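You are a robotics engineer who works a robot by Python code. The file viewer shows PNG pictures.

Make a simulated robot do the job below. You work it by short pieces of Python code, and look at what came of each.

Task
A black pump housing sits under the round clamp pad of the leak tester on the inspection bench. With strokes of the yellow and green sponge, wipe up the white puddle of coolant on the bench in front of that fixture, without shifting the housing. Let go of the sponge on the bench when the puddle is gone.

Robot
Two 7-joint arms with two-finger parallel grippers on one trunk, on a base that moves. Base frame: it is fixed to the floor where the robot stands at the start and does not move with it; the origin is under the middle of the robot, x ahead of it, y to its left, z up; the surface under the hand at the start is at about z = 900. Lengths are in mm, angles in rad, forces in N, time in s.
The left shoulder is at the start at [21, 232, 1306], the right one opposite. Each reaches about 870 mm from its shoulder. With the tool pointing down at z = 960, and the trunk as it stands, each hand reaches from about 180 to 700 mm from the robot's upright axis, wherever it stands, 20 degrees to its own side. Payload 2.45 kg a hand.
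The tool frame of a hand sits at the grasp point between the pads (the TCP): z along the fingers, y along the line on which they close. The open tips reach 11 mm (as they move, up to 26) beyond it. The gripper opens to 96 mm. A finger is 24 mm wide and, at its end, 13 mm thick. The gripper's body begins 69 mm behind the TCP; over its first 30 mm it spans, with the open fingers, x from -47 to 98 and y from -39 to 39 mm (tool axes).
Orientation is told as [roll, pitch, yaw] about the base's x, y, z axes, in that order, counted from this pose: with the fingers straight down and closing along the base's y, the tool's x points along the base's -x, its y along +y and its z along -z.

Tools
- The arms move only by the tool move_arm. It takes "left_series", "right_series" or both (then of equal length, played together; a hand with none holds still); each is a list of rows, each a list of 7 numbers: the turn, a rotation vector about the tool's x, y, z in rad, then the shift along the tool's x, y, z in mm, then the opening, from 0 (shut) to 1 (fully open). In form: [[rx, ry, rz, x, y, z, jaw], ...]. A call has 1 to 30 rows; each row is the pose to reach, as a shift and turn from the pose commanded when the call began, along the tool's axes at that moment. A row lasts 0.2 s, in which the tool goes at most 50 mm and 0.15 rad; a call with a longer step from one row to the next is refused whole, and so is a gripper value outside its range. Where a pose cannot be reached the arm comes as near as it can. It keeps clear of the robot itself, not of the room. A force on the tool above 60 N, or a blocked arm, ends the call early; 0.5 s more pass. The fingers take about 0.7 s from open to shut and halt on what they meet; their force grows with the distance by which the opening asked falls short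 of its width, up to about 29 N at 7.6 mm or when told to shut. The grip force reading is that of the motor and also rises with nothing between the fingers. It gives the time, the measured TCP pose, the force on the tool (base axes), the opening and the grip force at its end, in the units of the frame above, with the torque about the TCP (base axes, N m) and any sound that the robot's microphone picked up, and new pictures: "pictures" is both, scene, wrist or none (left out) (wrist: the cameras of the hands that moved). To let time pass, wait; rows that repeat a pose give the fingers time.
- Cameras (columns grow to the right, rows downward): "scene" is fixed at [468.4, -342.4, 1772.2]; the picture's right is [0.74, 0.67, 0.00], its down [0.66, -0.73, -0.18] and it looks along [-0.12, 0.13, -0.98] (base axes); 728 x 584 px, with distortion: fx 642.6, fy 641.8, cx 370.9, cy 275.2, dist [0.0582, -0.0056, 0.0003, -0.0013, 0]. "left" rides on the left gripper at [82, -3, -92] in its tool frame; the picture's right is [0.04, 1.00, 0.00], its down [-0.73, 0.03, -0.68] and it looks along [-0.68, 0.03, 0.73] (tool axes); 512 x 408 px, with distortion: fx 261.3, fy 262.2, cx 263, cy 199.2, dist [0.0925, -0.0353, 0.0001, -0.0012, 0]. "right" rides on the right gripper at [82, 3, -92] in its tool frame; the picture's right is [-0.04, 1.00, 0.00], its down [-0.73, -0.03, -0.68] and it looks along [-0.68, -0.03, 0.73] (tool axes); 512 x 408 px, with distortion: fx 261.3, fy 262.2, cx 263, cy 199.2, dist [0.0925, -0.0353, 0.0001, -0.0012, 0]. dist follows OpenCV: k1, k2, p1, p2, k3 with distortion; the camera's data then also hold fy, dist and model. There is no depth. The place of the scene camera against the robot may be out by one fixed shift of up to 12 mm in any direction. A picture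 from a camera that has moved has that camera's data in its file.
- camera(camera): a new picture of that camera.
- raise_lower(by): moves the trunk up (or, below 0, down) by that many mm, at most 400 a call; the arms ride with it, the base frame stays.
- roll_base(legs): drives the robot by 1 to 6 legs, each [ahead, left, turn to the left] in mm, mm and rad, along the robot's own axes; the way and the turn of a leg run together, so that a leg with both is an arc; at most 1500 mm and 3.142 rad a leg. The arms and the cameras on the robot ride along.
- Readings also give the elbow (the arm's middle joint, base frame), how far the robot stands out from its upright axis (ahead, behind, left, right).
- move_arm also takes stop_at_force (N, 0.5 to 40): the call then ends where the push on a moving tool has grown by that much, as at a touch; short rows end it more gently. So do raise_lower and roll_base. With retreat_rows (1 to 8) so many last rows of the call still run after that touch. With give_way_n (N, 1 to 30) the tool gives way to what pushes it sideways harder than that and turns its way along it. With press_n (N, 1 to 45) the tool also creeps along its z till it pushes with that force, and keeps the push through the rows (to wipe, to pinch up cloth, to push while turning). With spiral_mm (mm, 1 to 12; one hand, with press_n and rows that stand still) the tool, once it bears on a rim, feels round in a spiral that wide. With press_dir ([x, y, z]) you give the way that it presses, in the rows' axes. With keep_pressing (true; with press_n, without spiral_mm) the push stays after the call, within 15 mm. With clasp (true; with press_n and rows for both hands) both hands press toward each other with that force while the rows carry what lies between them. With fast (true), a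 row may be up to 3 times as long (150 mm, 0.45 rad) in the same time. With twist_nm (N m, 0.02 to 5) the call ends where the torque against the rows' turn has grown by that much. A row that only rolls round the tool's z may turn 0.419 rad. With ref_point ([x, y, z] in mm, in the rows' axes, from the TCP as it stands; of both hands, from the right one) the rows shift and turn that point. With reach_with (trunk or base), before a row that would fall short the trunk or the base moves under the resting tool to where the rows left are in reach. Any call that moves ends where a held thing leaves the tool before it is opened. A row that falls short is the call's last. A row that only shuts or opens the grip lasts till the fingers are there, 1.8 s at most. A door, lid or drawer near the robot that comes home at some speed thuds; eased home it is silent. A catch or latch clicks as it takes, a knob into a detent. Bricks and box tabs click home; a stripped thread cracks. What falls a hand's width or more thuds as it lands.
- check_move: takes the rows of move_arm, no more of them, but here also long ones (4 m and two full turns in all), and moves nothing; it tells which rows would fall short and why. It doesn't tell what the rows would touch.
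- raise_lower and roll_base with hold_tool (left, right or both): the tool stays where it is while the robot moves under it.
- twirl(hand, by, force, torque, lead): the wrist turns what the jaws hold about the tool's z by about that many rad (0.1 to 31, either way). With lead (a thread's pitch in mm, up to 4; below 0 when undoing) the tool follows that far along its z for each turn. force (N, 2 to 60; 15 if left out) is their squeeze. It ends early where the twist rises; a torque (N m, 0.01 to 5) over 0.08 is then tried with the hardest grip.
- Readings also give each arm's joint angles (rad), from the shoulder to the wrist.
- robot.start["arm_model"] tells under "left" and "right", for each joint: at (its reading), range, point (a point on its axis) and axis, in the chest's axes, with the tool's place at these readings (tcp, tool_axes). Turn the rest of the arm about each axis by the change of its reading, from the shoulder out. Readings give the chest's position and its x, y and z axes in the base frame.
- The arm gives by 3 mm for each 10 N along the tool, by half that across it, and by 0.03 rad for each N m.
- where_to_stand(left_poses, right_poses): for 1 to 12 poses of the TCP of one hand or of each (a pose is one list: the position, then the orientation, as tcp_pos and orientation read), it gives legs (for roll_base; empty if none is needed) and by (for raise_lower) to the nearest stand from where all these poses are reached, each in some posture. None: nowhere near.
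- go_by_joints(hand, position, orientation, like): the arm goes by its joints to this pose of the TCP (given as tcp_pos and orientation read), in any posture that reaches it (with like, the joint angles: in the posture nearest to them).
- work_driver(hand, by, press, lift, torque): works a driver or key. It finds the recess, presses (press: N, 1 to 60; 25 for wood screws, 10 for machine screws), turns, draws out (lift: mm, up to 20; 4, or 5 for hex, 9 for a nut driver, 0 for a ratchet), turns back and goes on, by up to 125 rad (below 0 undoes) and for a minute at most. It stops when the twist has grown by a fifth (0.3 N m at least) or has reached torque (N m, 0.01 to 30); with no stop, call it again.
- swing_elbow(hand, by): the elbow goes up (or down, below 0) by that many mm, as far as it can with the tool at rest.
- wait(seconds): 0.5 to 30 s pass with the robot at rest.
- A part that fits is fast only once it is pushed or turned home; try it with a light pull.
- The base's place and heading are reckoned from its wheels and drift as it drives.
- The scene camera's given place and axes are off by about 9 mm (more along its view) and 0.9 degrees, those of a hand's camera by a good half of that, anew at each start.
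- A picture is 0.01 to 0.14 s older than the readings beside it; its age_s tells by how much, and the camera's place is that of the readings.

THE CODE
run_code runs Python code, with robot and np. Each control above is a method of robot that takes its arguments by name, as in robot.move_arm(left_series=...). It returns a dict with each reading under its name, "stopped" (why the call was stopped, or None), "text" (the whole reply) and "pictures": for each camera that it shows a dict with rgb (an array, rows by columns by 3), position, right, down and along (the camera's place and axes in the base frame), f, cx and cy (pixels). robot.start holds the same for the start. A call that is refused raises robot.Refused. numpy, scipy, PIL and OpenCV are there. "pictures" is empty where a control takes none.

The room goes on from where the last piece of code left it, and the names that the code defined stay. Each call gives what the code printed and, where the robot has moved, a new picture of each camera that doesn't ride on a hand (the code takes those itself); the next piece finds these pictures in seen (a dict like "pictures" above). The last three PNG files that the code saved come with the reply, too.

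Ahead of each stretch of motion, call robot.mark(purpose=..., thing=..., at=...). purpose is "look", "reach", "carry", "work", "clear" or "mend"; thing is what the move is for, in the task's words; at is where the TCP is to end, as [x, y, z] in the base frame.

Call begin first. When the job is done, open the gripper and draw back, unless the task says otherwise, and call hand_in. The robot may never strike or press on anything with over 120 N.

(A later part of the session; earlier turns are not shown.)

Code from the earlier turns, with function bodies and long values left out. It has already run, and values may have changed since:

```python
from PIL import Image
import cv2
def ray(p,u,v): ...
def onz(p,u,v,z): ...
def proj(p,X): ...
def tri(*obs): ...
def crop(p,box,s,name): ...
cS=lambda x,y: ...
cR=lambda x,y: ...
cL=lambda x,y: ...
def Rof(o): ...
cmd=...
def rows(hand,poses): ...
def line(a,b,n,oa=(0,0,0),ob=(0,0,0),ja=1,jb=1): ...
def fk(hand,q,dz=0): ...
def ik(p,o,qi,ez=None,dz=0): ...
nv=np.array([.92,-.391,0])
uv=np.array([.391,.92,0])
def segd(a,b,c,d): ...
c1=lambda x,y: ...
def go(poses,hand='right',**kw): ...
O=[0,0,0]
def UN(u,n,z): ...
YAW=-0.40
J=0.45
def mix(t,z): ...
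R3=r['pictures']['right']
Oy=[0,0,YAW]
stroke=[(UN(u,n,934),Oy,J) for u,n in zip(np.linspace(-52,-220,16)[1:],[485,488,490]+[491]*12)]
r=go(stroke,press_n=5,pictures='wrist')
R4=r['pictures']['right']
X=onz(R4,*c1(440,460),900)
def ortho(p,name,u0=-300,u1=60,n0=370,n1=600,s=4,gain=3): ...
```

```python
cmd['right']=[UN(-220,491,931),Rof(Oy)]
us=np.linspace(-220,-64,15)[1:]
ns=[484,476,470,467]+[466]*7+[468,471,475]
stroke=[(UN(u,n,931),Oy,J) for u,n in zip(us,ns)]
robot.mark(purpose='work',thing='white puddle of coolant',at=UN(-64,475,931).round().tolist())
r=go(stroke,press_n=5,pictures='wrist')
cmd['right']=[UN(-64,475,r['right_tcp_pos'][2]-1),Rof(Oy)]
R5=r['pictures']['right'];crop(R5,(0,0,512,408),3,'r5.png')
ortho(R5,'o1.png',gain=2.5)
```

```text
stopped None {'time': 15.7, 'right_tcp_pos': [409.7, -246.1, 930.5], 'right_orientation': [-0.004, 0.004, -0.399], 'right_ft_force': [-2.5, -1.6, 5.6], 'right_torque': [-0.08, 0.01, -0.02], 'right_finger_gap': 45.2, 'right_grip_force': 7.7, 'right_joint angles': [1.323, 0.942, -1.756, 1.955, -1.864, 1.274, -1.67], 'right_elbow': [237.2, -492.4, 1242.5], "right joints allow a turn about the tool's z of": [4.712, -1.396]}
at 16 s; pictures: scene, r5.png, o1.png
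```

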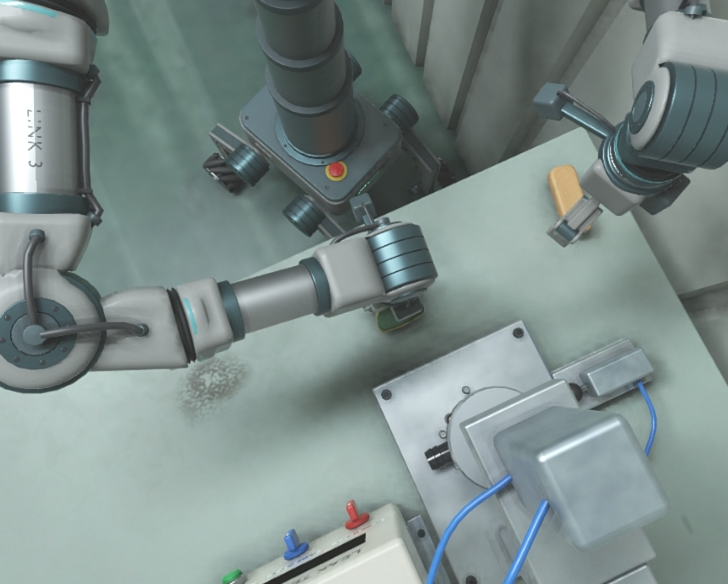

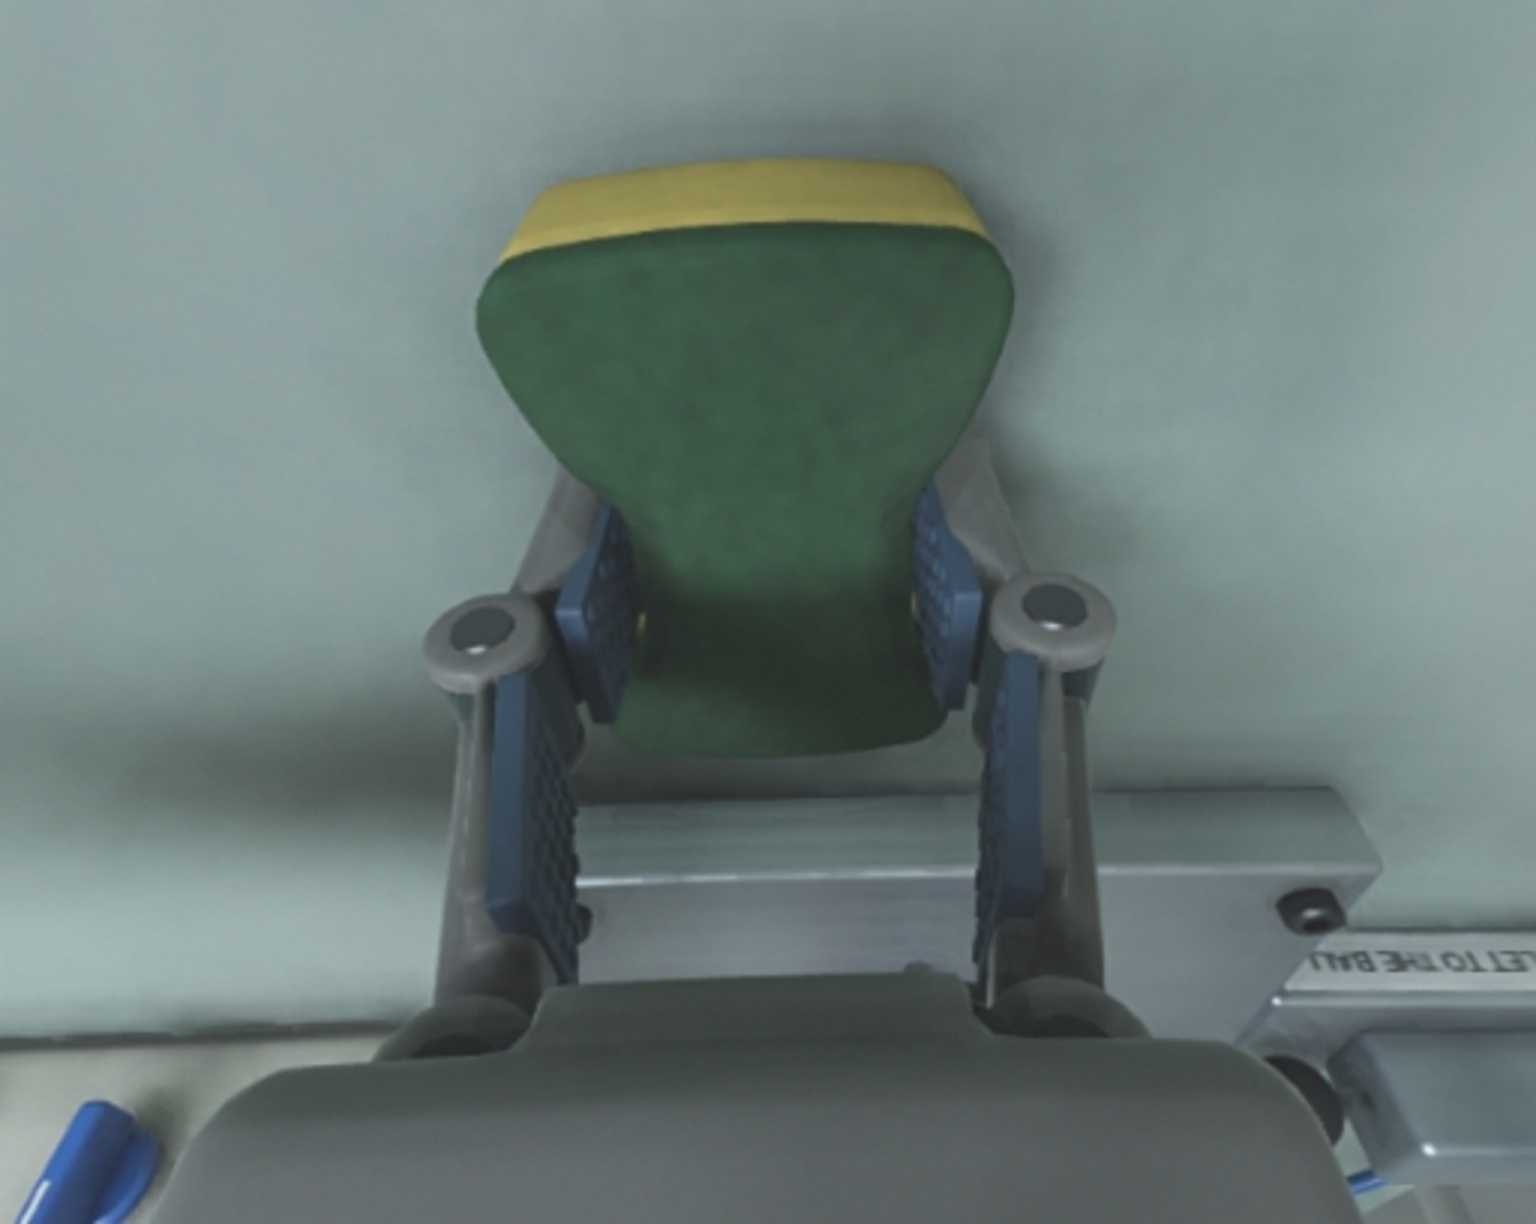

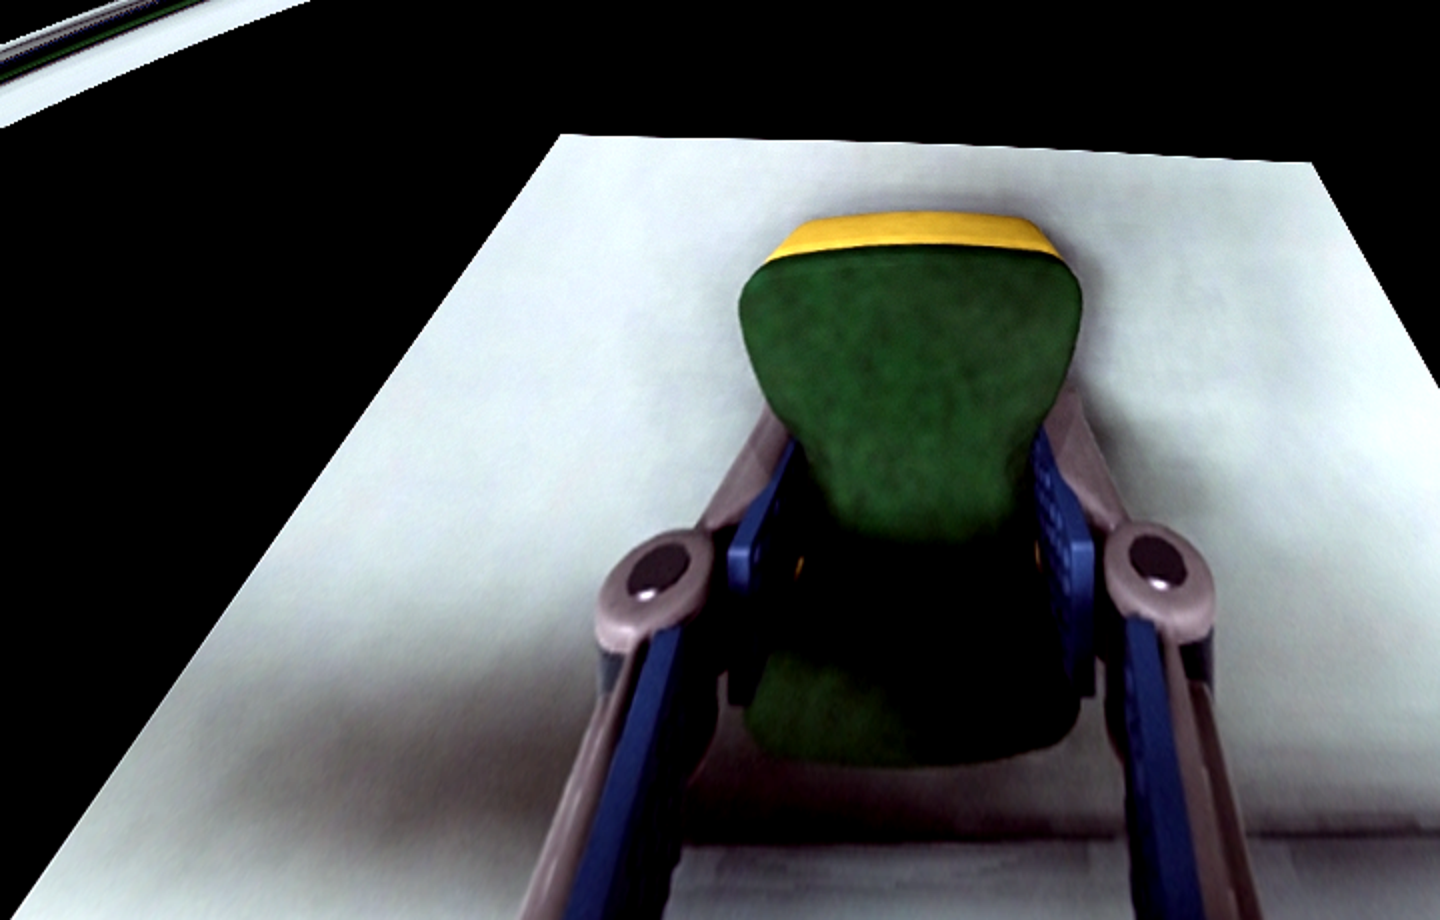

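```python
ims=[robot.camera(camera='scene')['pictures']['scene'] for _ in range(4)]
S5=dict(ims[0]);S5['rgb']=np.mean([i['rgb'] for i in ims],0).astype(np.uint8)
crop(S5,(220,250,460,430),6,'a.png')
ortho(S5,'o2.png',gain=2.5)
```

```text
at 16 s; pictures: a.png, o2.png
```

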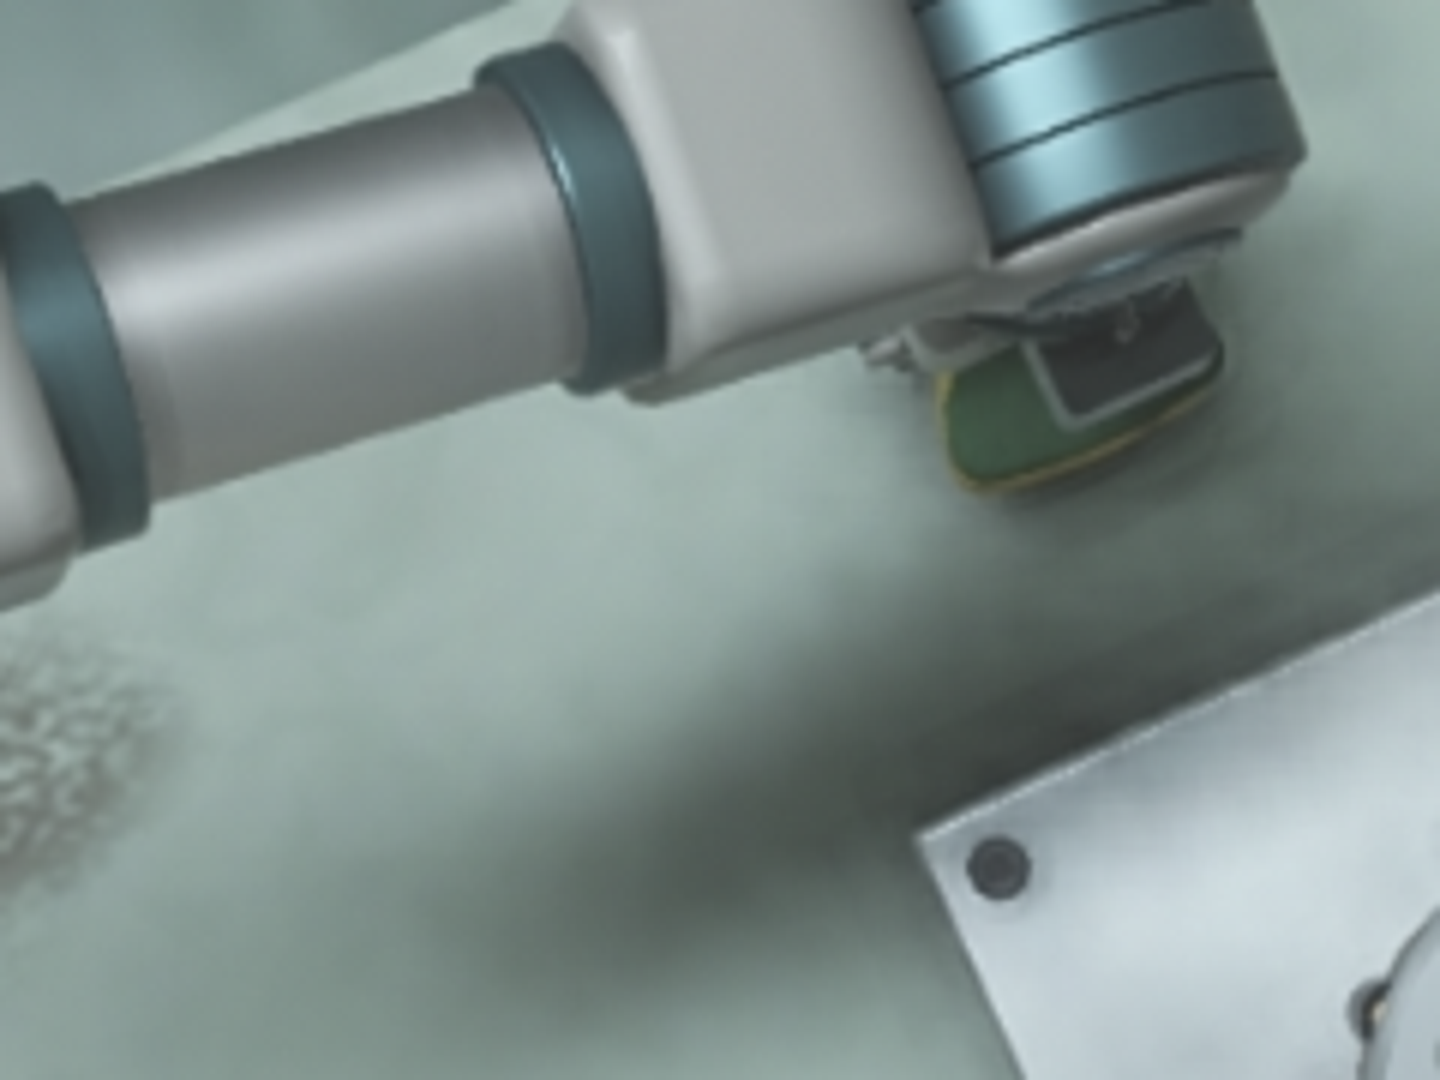

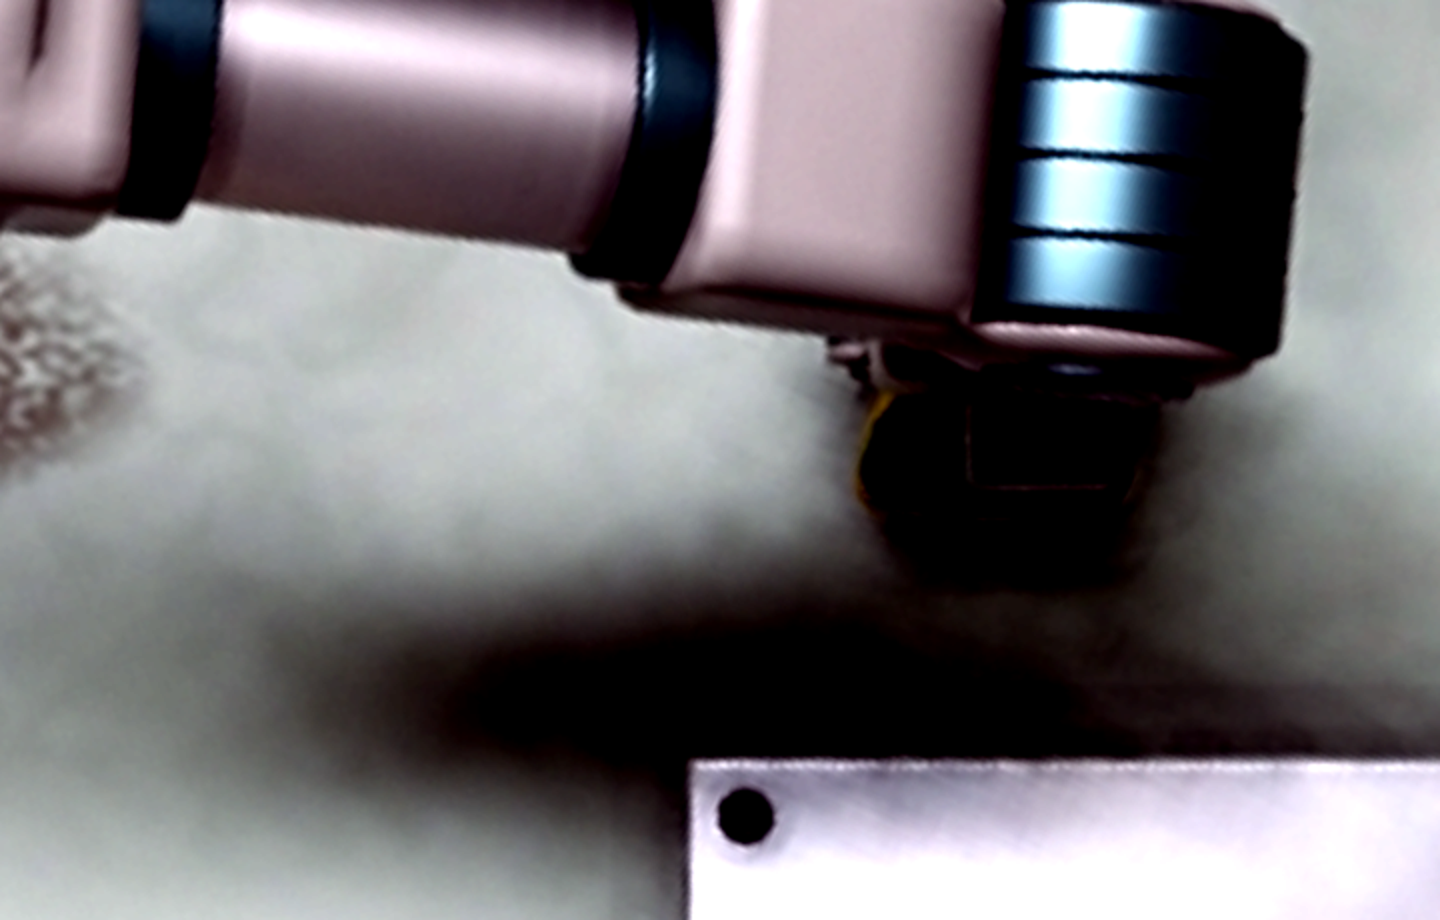

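```python
a=cmd['right'][0].copy();b=np.array([459,-188,933.5])
def mix2(t,z):
    p=a+(b-a)*t;p[2]=z;return (p,[0,0,YAW*(1-t)],J)
robot.mark(purpose='carry',thing='yellow and green sponge',at=b.tolist())
r=go([mix2(.02,941),mix2(.25,950),mix2(.58,951),mix2(.87,946),mix2(1,938),mix2(1,933.5)],pictures='wrist')
R6=r['pictures']['right'];crop(R6,(0,0,512,408),3,'r6.png')
```

```text
stopped None {'time': 17.3, 'right_tcp_pos': [458.0, -189.1, 935.0], 'right_orientation': [0.0, -0.003, 0.001], 'right_ft_force': [-0.5, 0.8, 3.3], 'right_torque': [-0.01, 0.0, 0.0], 'right_finger_gap': 45.2, 'right_grip_force': 6.7, 'right_joint angles': [1.349, 0.738, -1.744, 1.782, -1.817, 1.292, -2.047], 'right_elbow': [287.3, -440.6, 1239.1], "right joints allow a turn about the tool's z of": [5.585, -0.873]}
at 17 s; pictures: scene, r6.png
```

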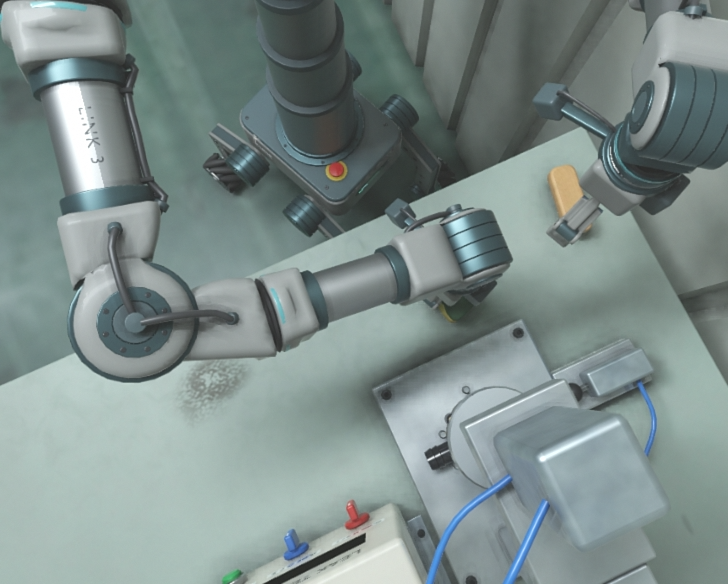

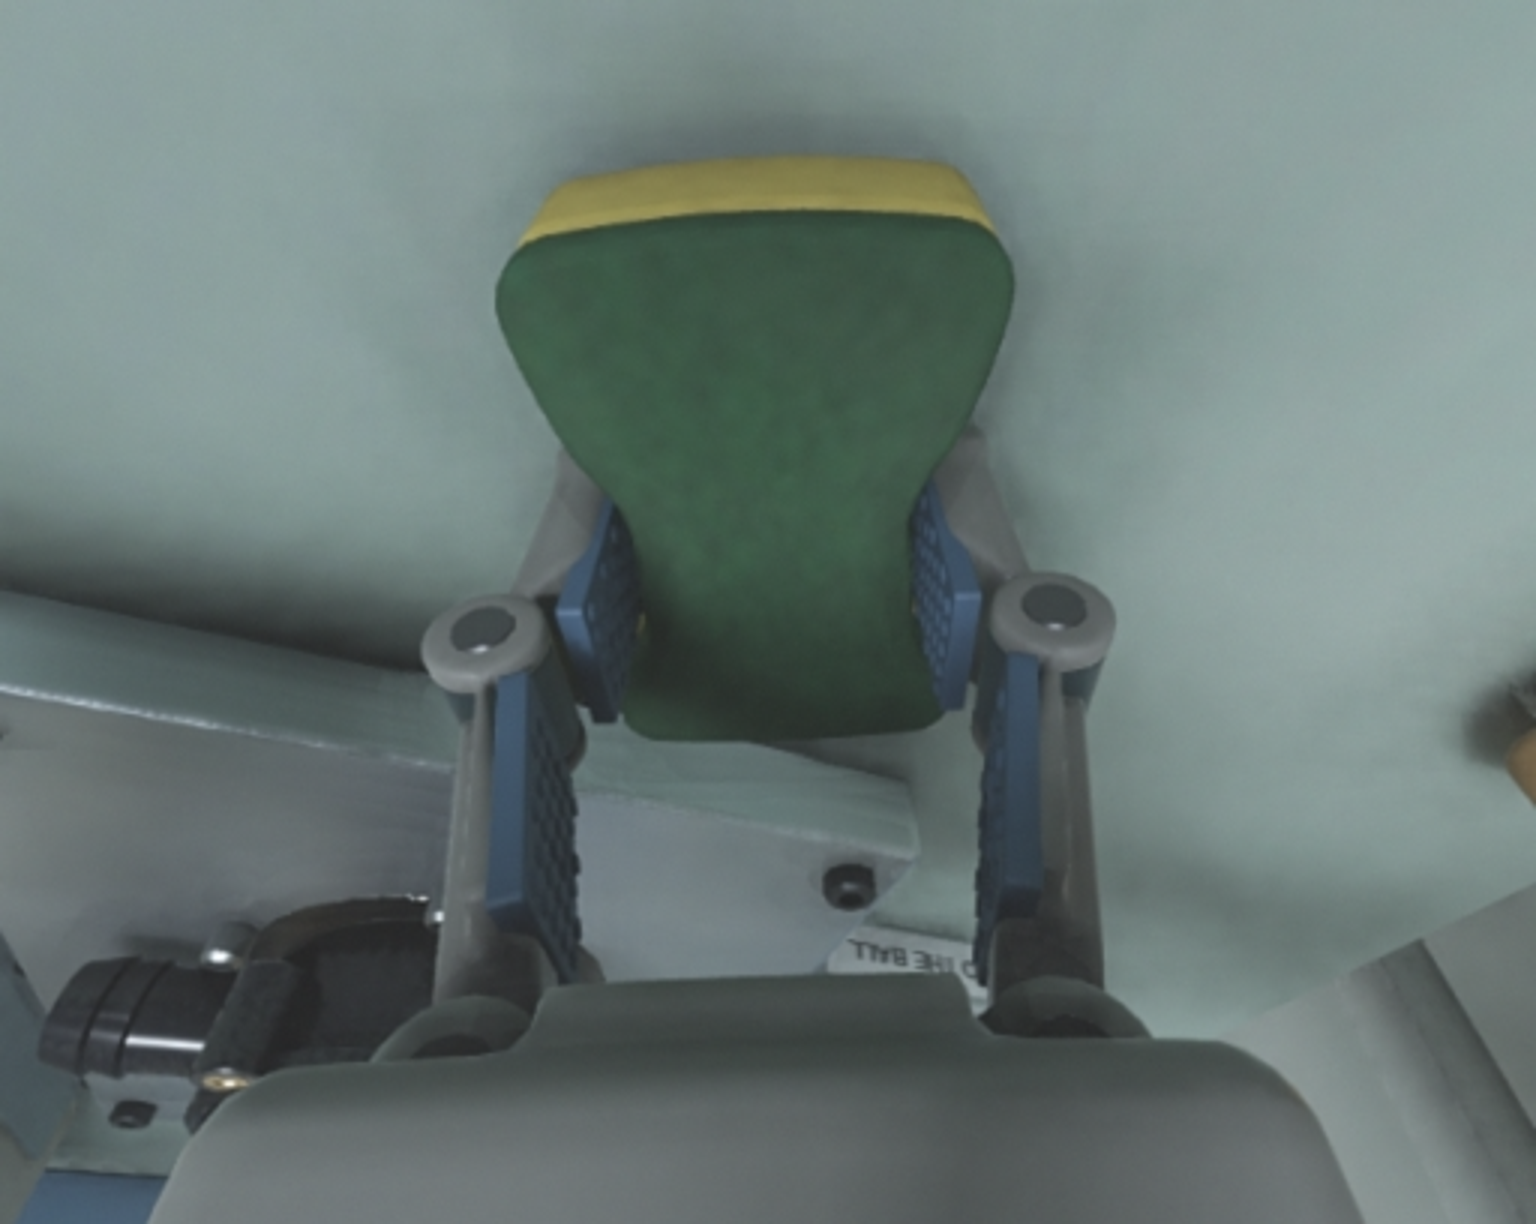

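```python
end=[385,-250,1075]
path=[(b,O,.88),([459,-188,950],O,.95),([457,-190,980],O,1),([442,-202,1012],O,1),([420,-220,1042],O,1),([398,-239,1064],O,1),(end,O,1)]
ck=robot.check_move(right_series=rows('right',path))['text'];print(ck)
if 'every row' in ck:
    robot.mark(purpose='clear',thing='yellow and green sponge',at=end)
    r=go(path,pictures='wrist');print(r['text'])
    R7=r['pictures']['right'];crop(R7,(0,0,512,408),3,'r7.png');ortho(R7,'o1.png',gain=2.5)
```

```text
every row is in reach
stopped None {'time': 19.6, 'right_tcp_pos': [384.8, -250.2, 1075.0], 'right_orientation': [0.002, -0.002, 0.002], 'right_ft_force': [0.2, 0.0, -0.2], 'right_torque': [-0.02, 0.0, -0.03], 'right_finger_gap': 95.9, 'right_grip_force': 0.0, 'right_joint angles': [1.58, 1.065, -1.639, 2.18, -1.611, 1.515, -2.026], 'right_elbow': [214.8, -519.6, 1303.1], "right joints allow a turn about the tool's z of": [5.061, -0.873]}
time: 19.6
left_tcp_pos: [517.0, -49.9, 1110.1]
left_orientation: [0.003, 0.002, 0.001]
left_ft_force: [-0.3, -0.5, 0.0]
left_torque: [-0.03, 0.02, -0.01]
left_finger_gap: 96.2
left_grip_force: 0.0
left_joint angles: [1.201, -0.04, -0.934, 1.279, 0.963, -2.021, 1.051]
left_elbow: [342.1, 191.7, 1196.9]
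right_tcp_pos: [384.8, -250.2, 1075.0]
right_orientation: [0.002, -0.002, 0.002]
right_ft_force: [0.2, 0.0, -0.2]
right_torque: [-0.02, 0.0, -0.03]
right_finger_gap: 95.9
right_grip_force: 0.0
right_joint angles: [1.58, 1.065, -1.639, 2.18, -1.611, 1.515, -2.026]
right_elbow: [214.8, -519.6, 1303.1]
right joints allow a turn about the tool's z of: [5.061, -0.873]
trunk travel left (down, up): [-473.0, 94.0]
robot x, y, heading: [1.7, 0.8, -0.004]
stands out: [569.0, 277.0, 294.0, 588.0]
chest position: [5.9, -3.0, 1303.9]
chest axes: [[1.0, 0.0001, -0.008], [-0.0001, 1.0, 0.0027], [0.008, -0.0027, 1.0]]
at 20 s; pictures: scene, r7.png, o1.png
```

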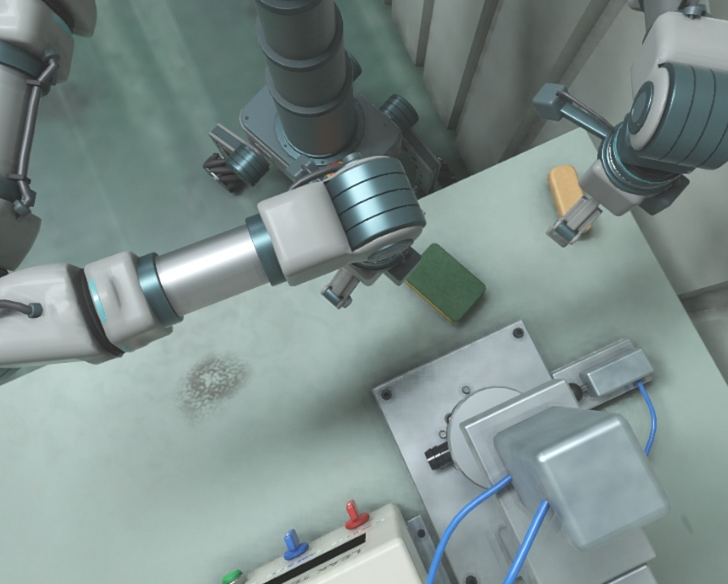

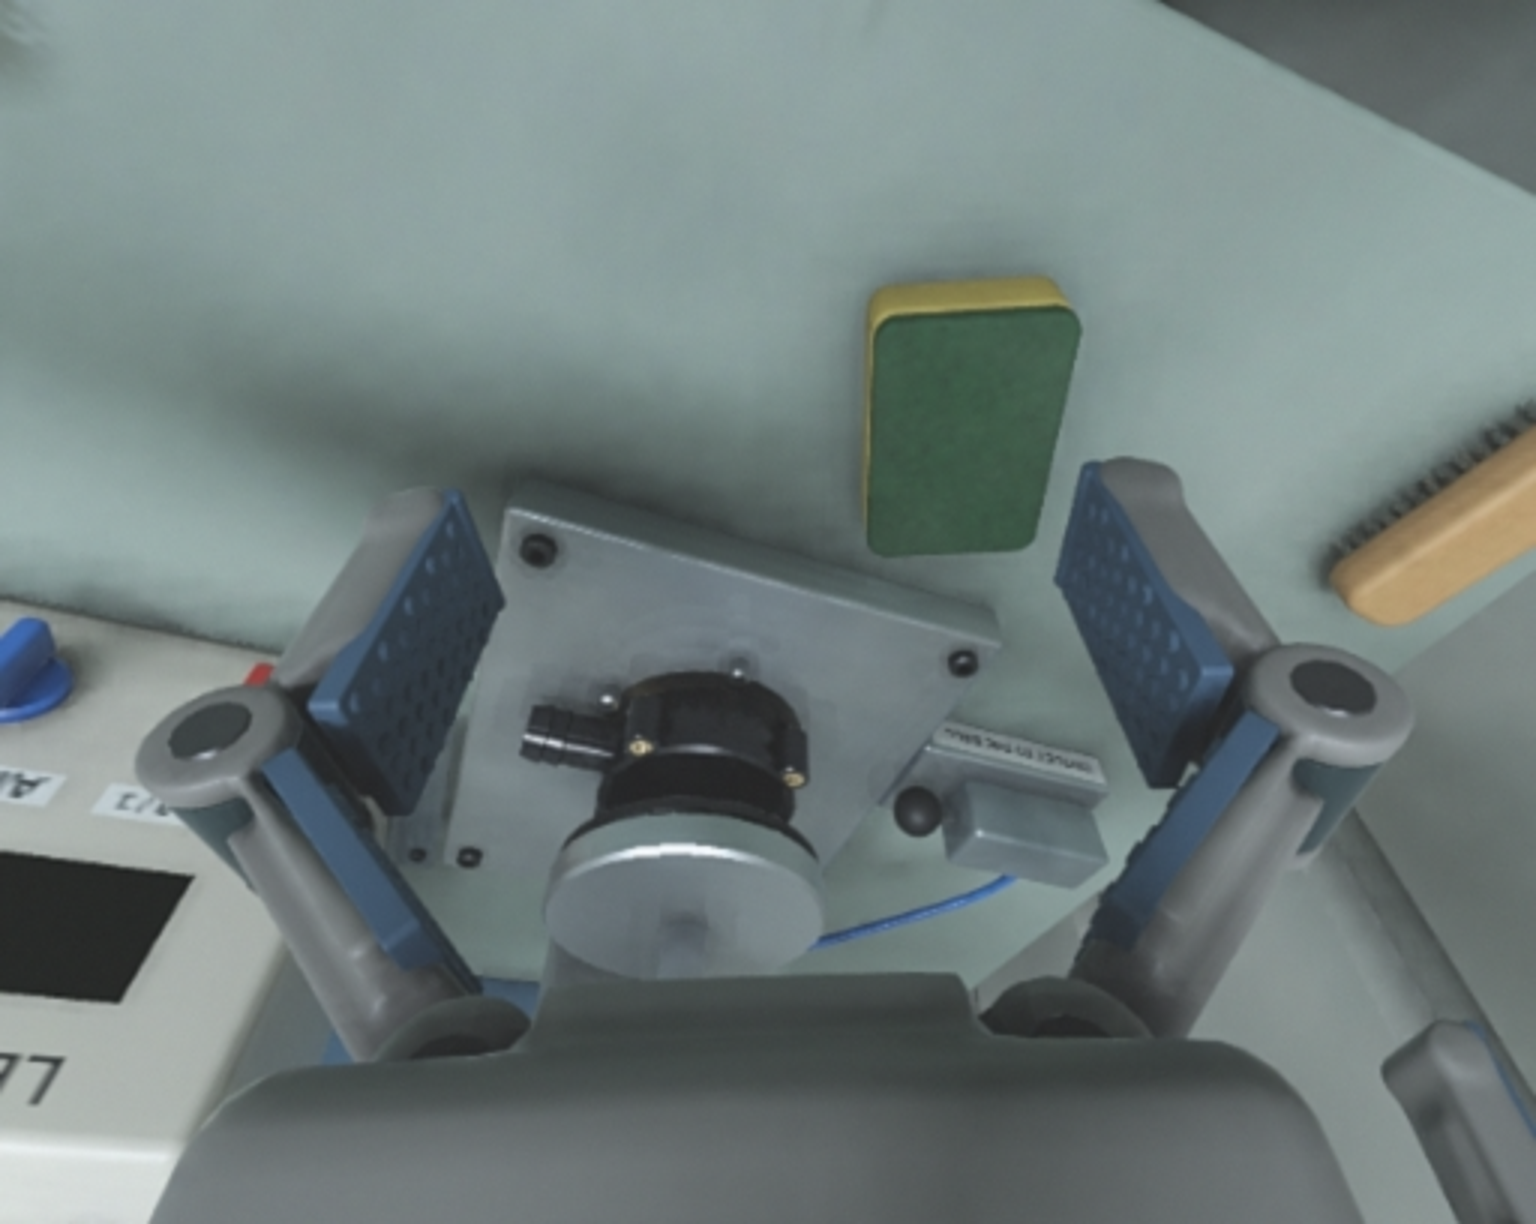

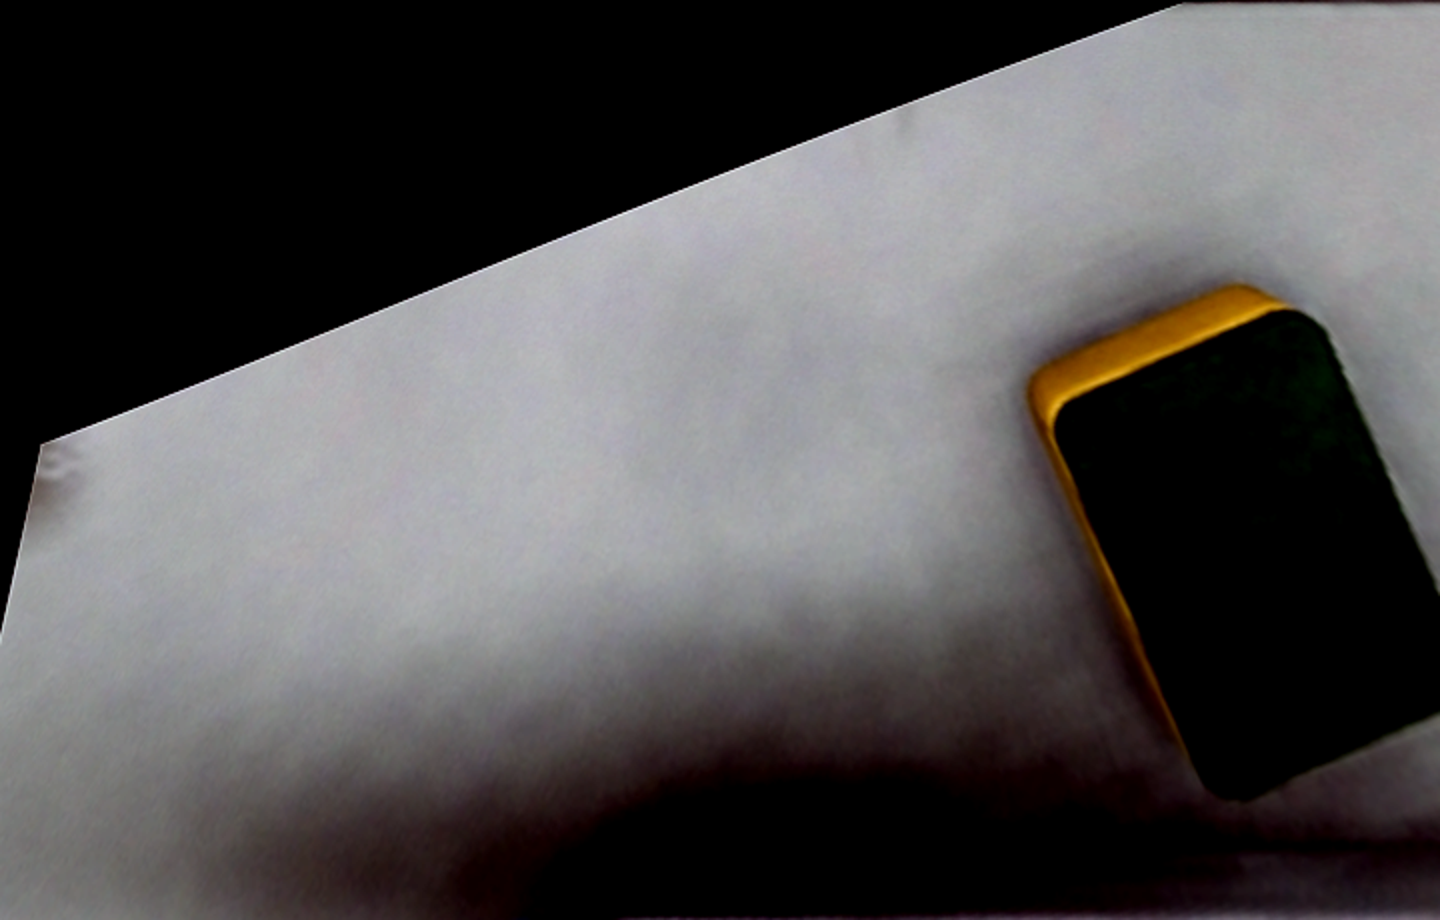

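Request:
hand_in()

```text
Handed in.
```

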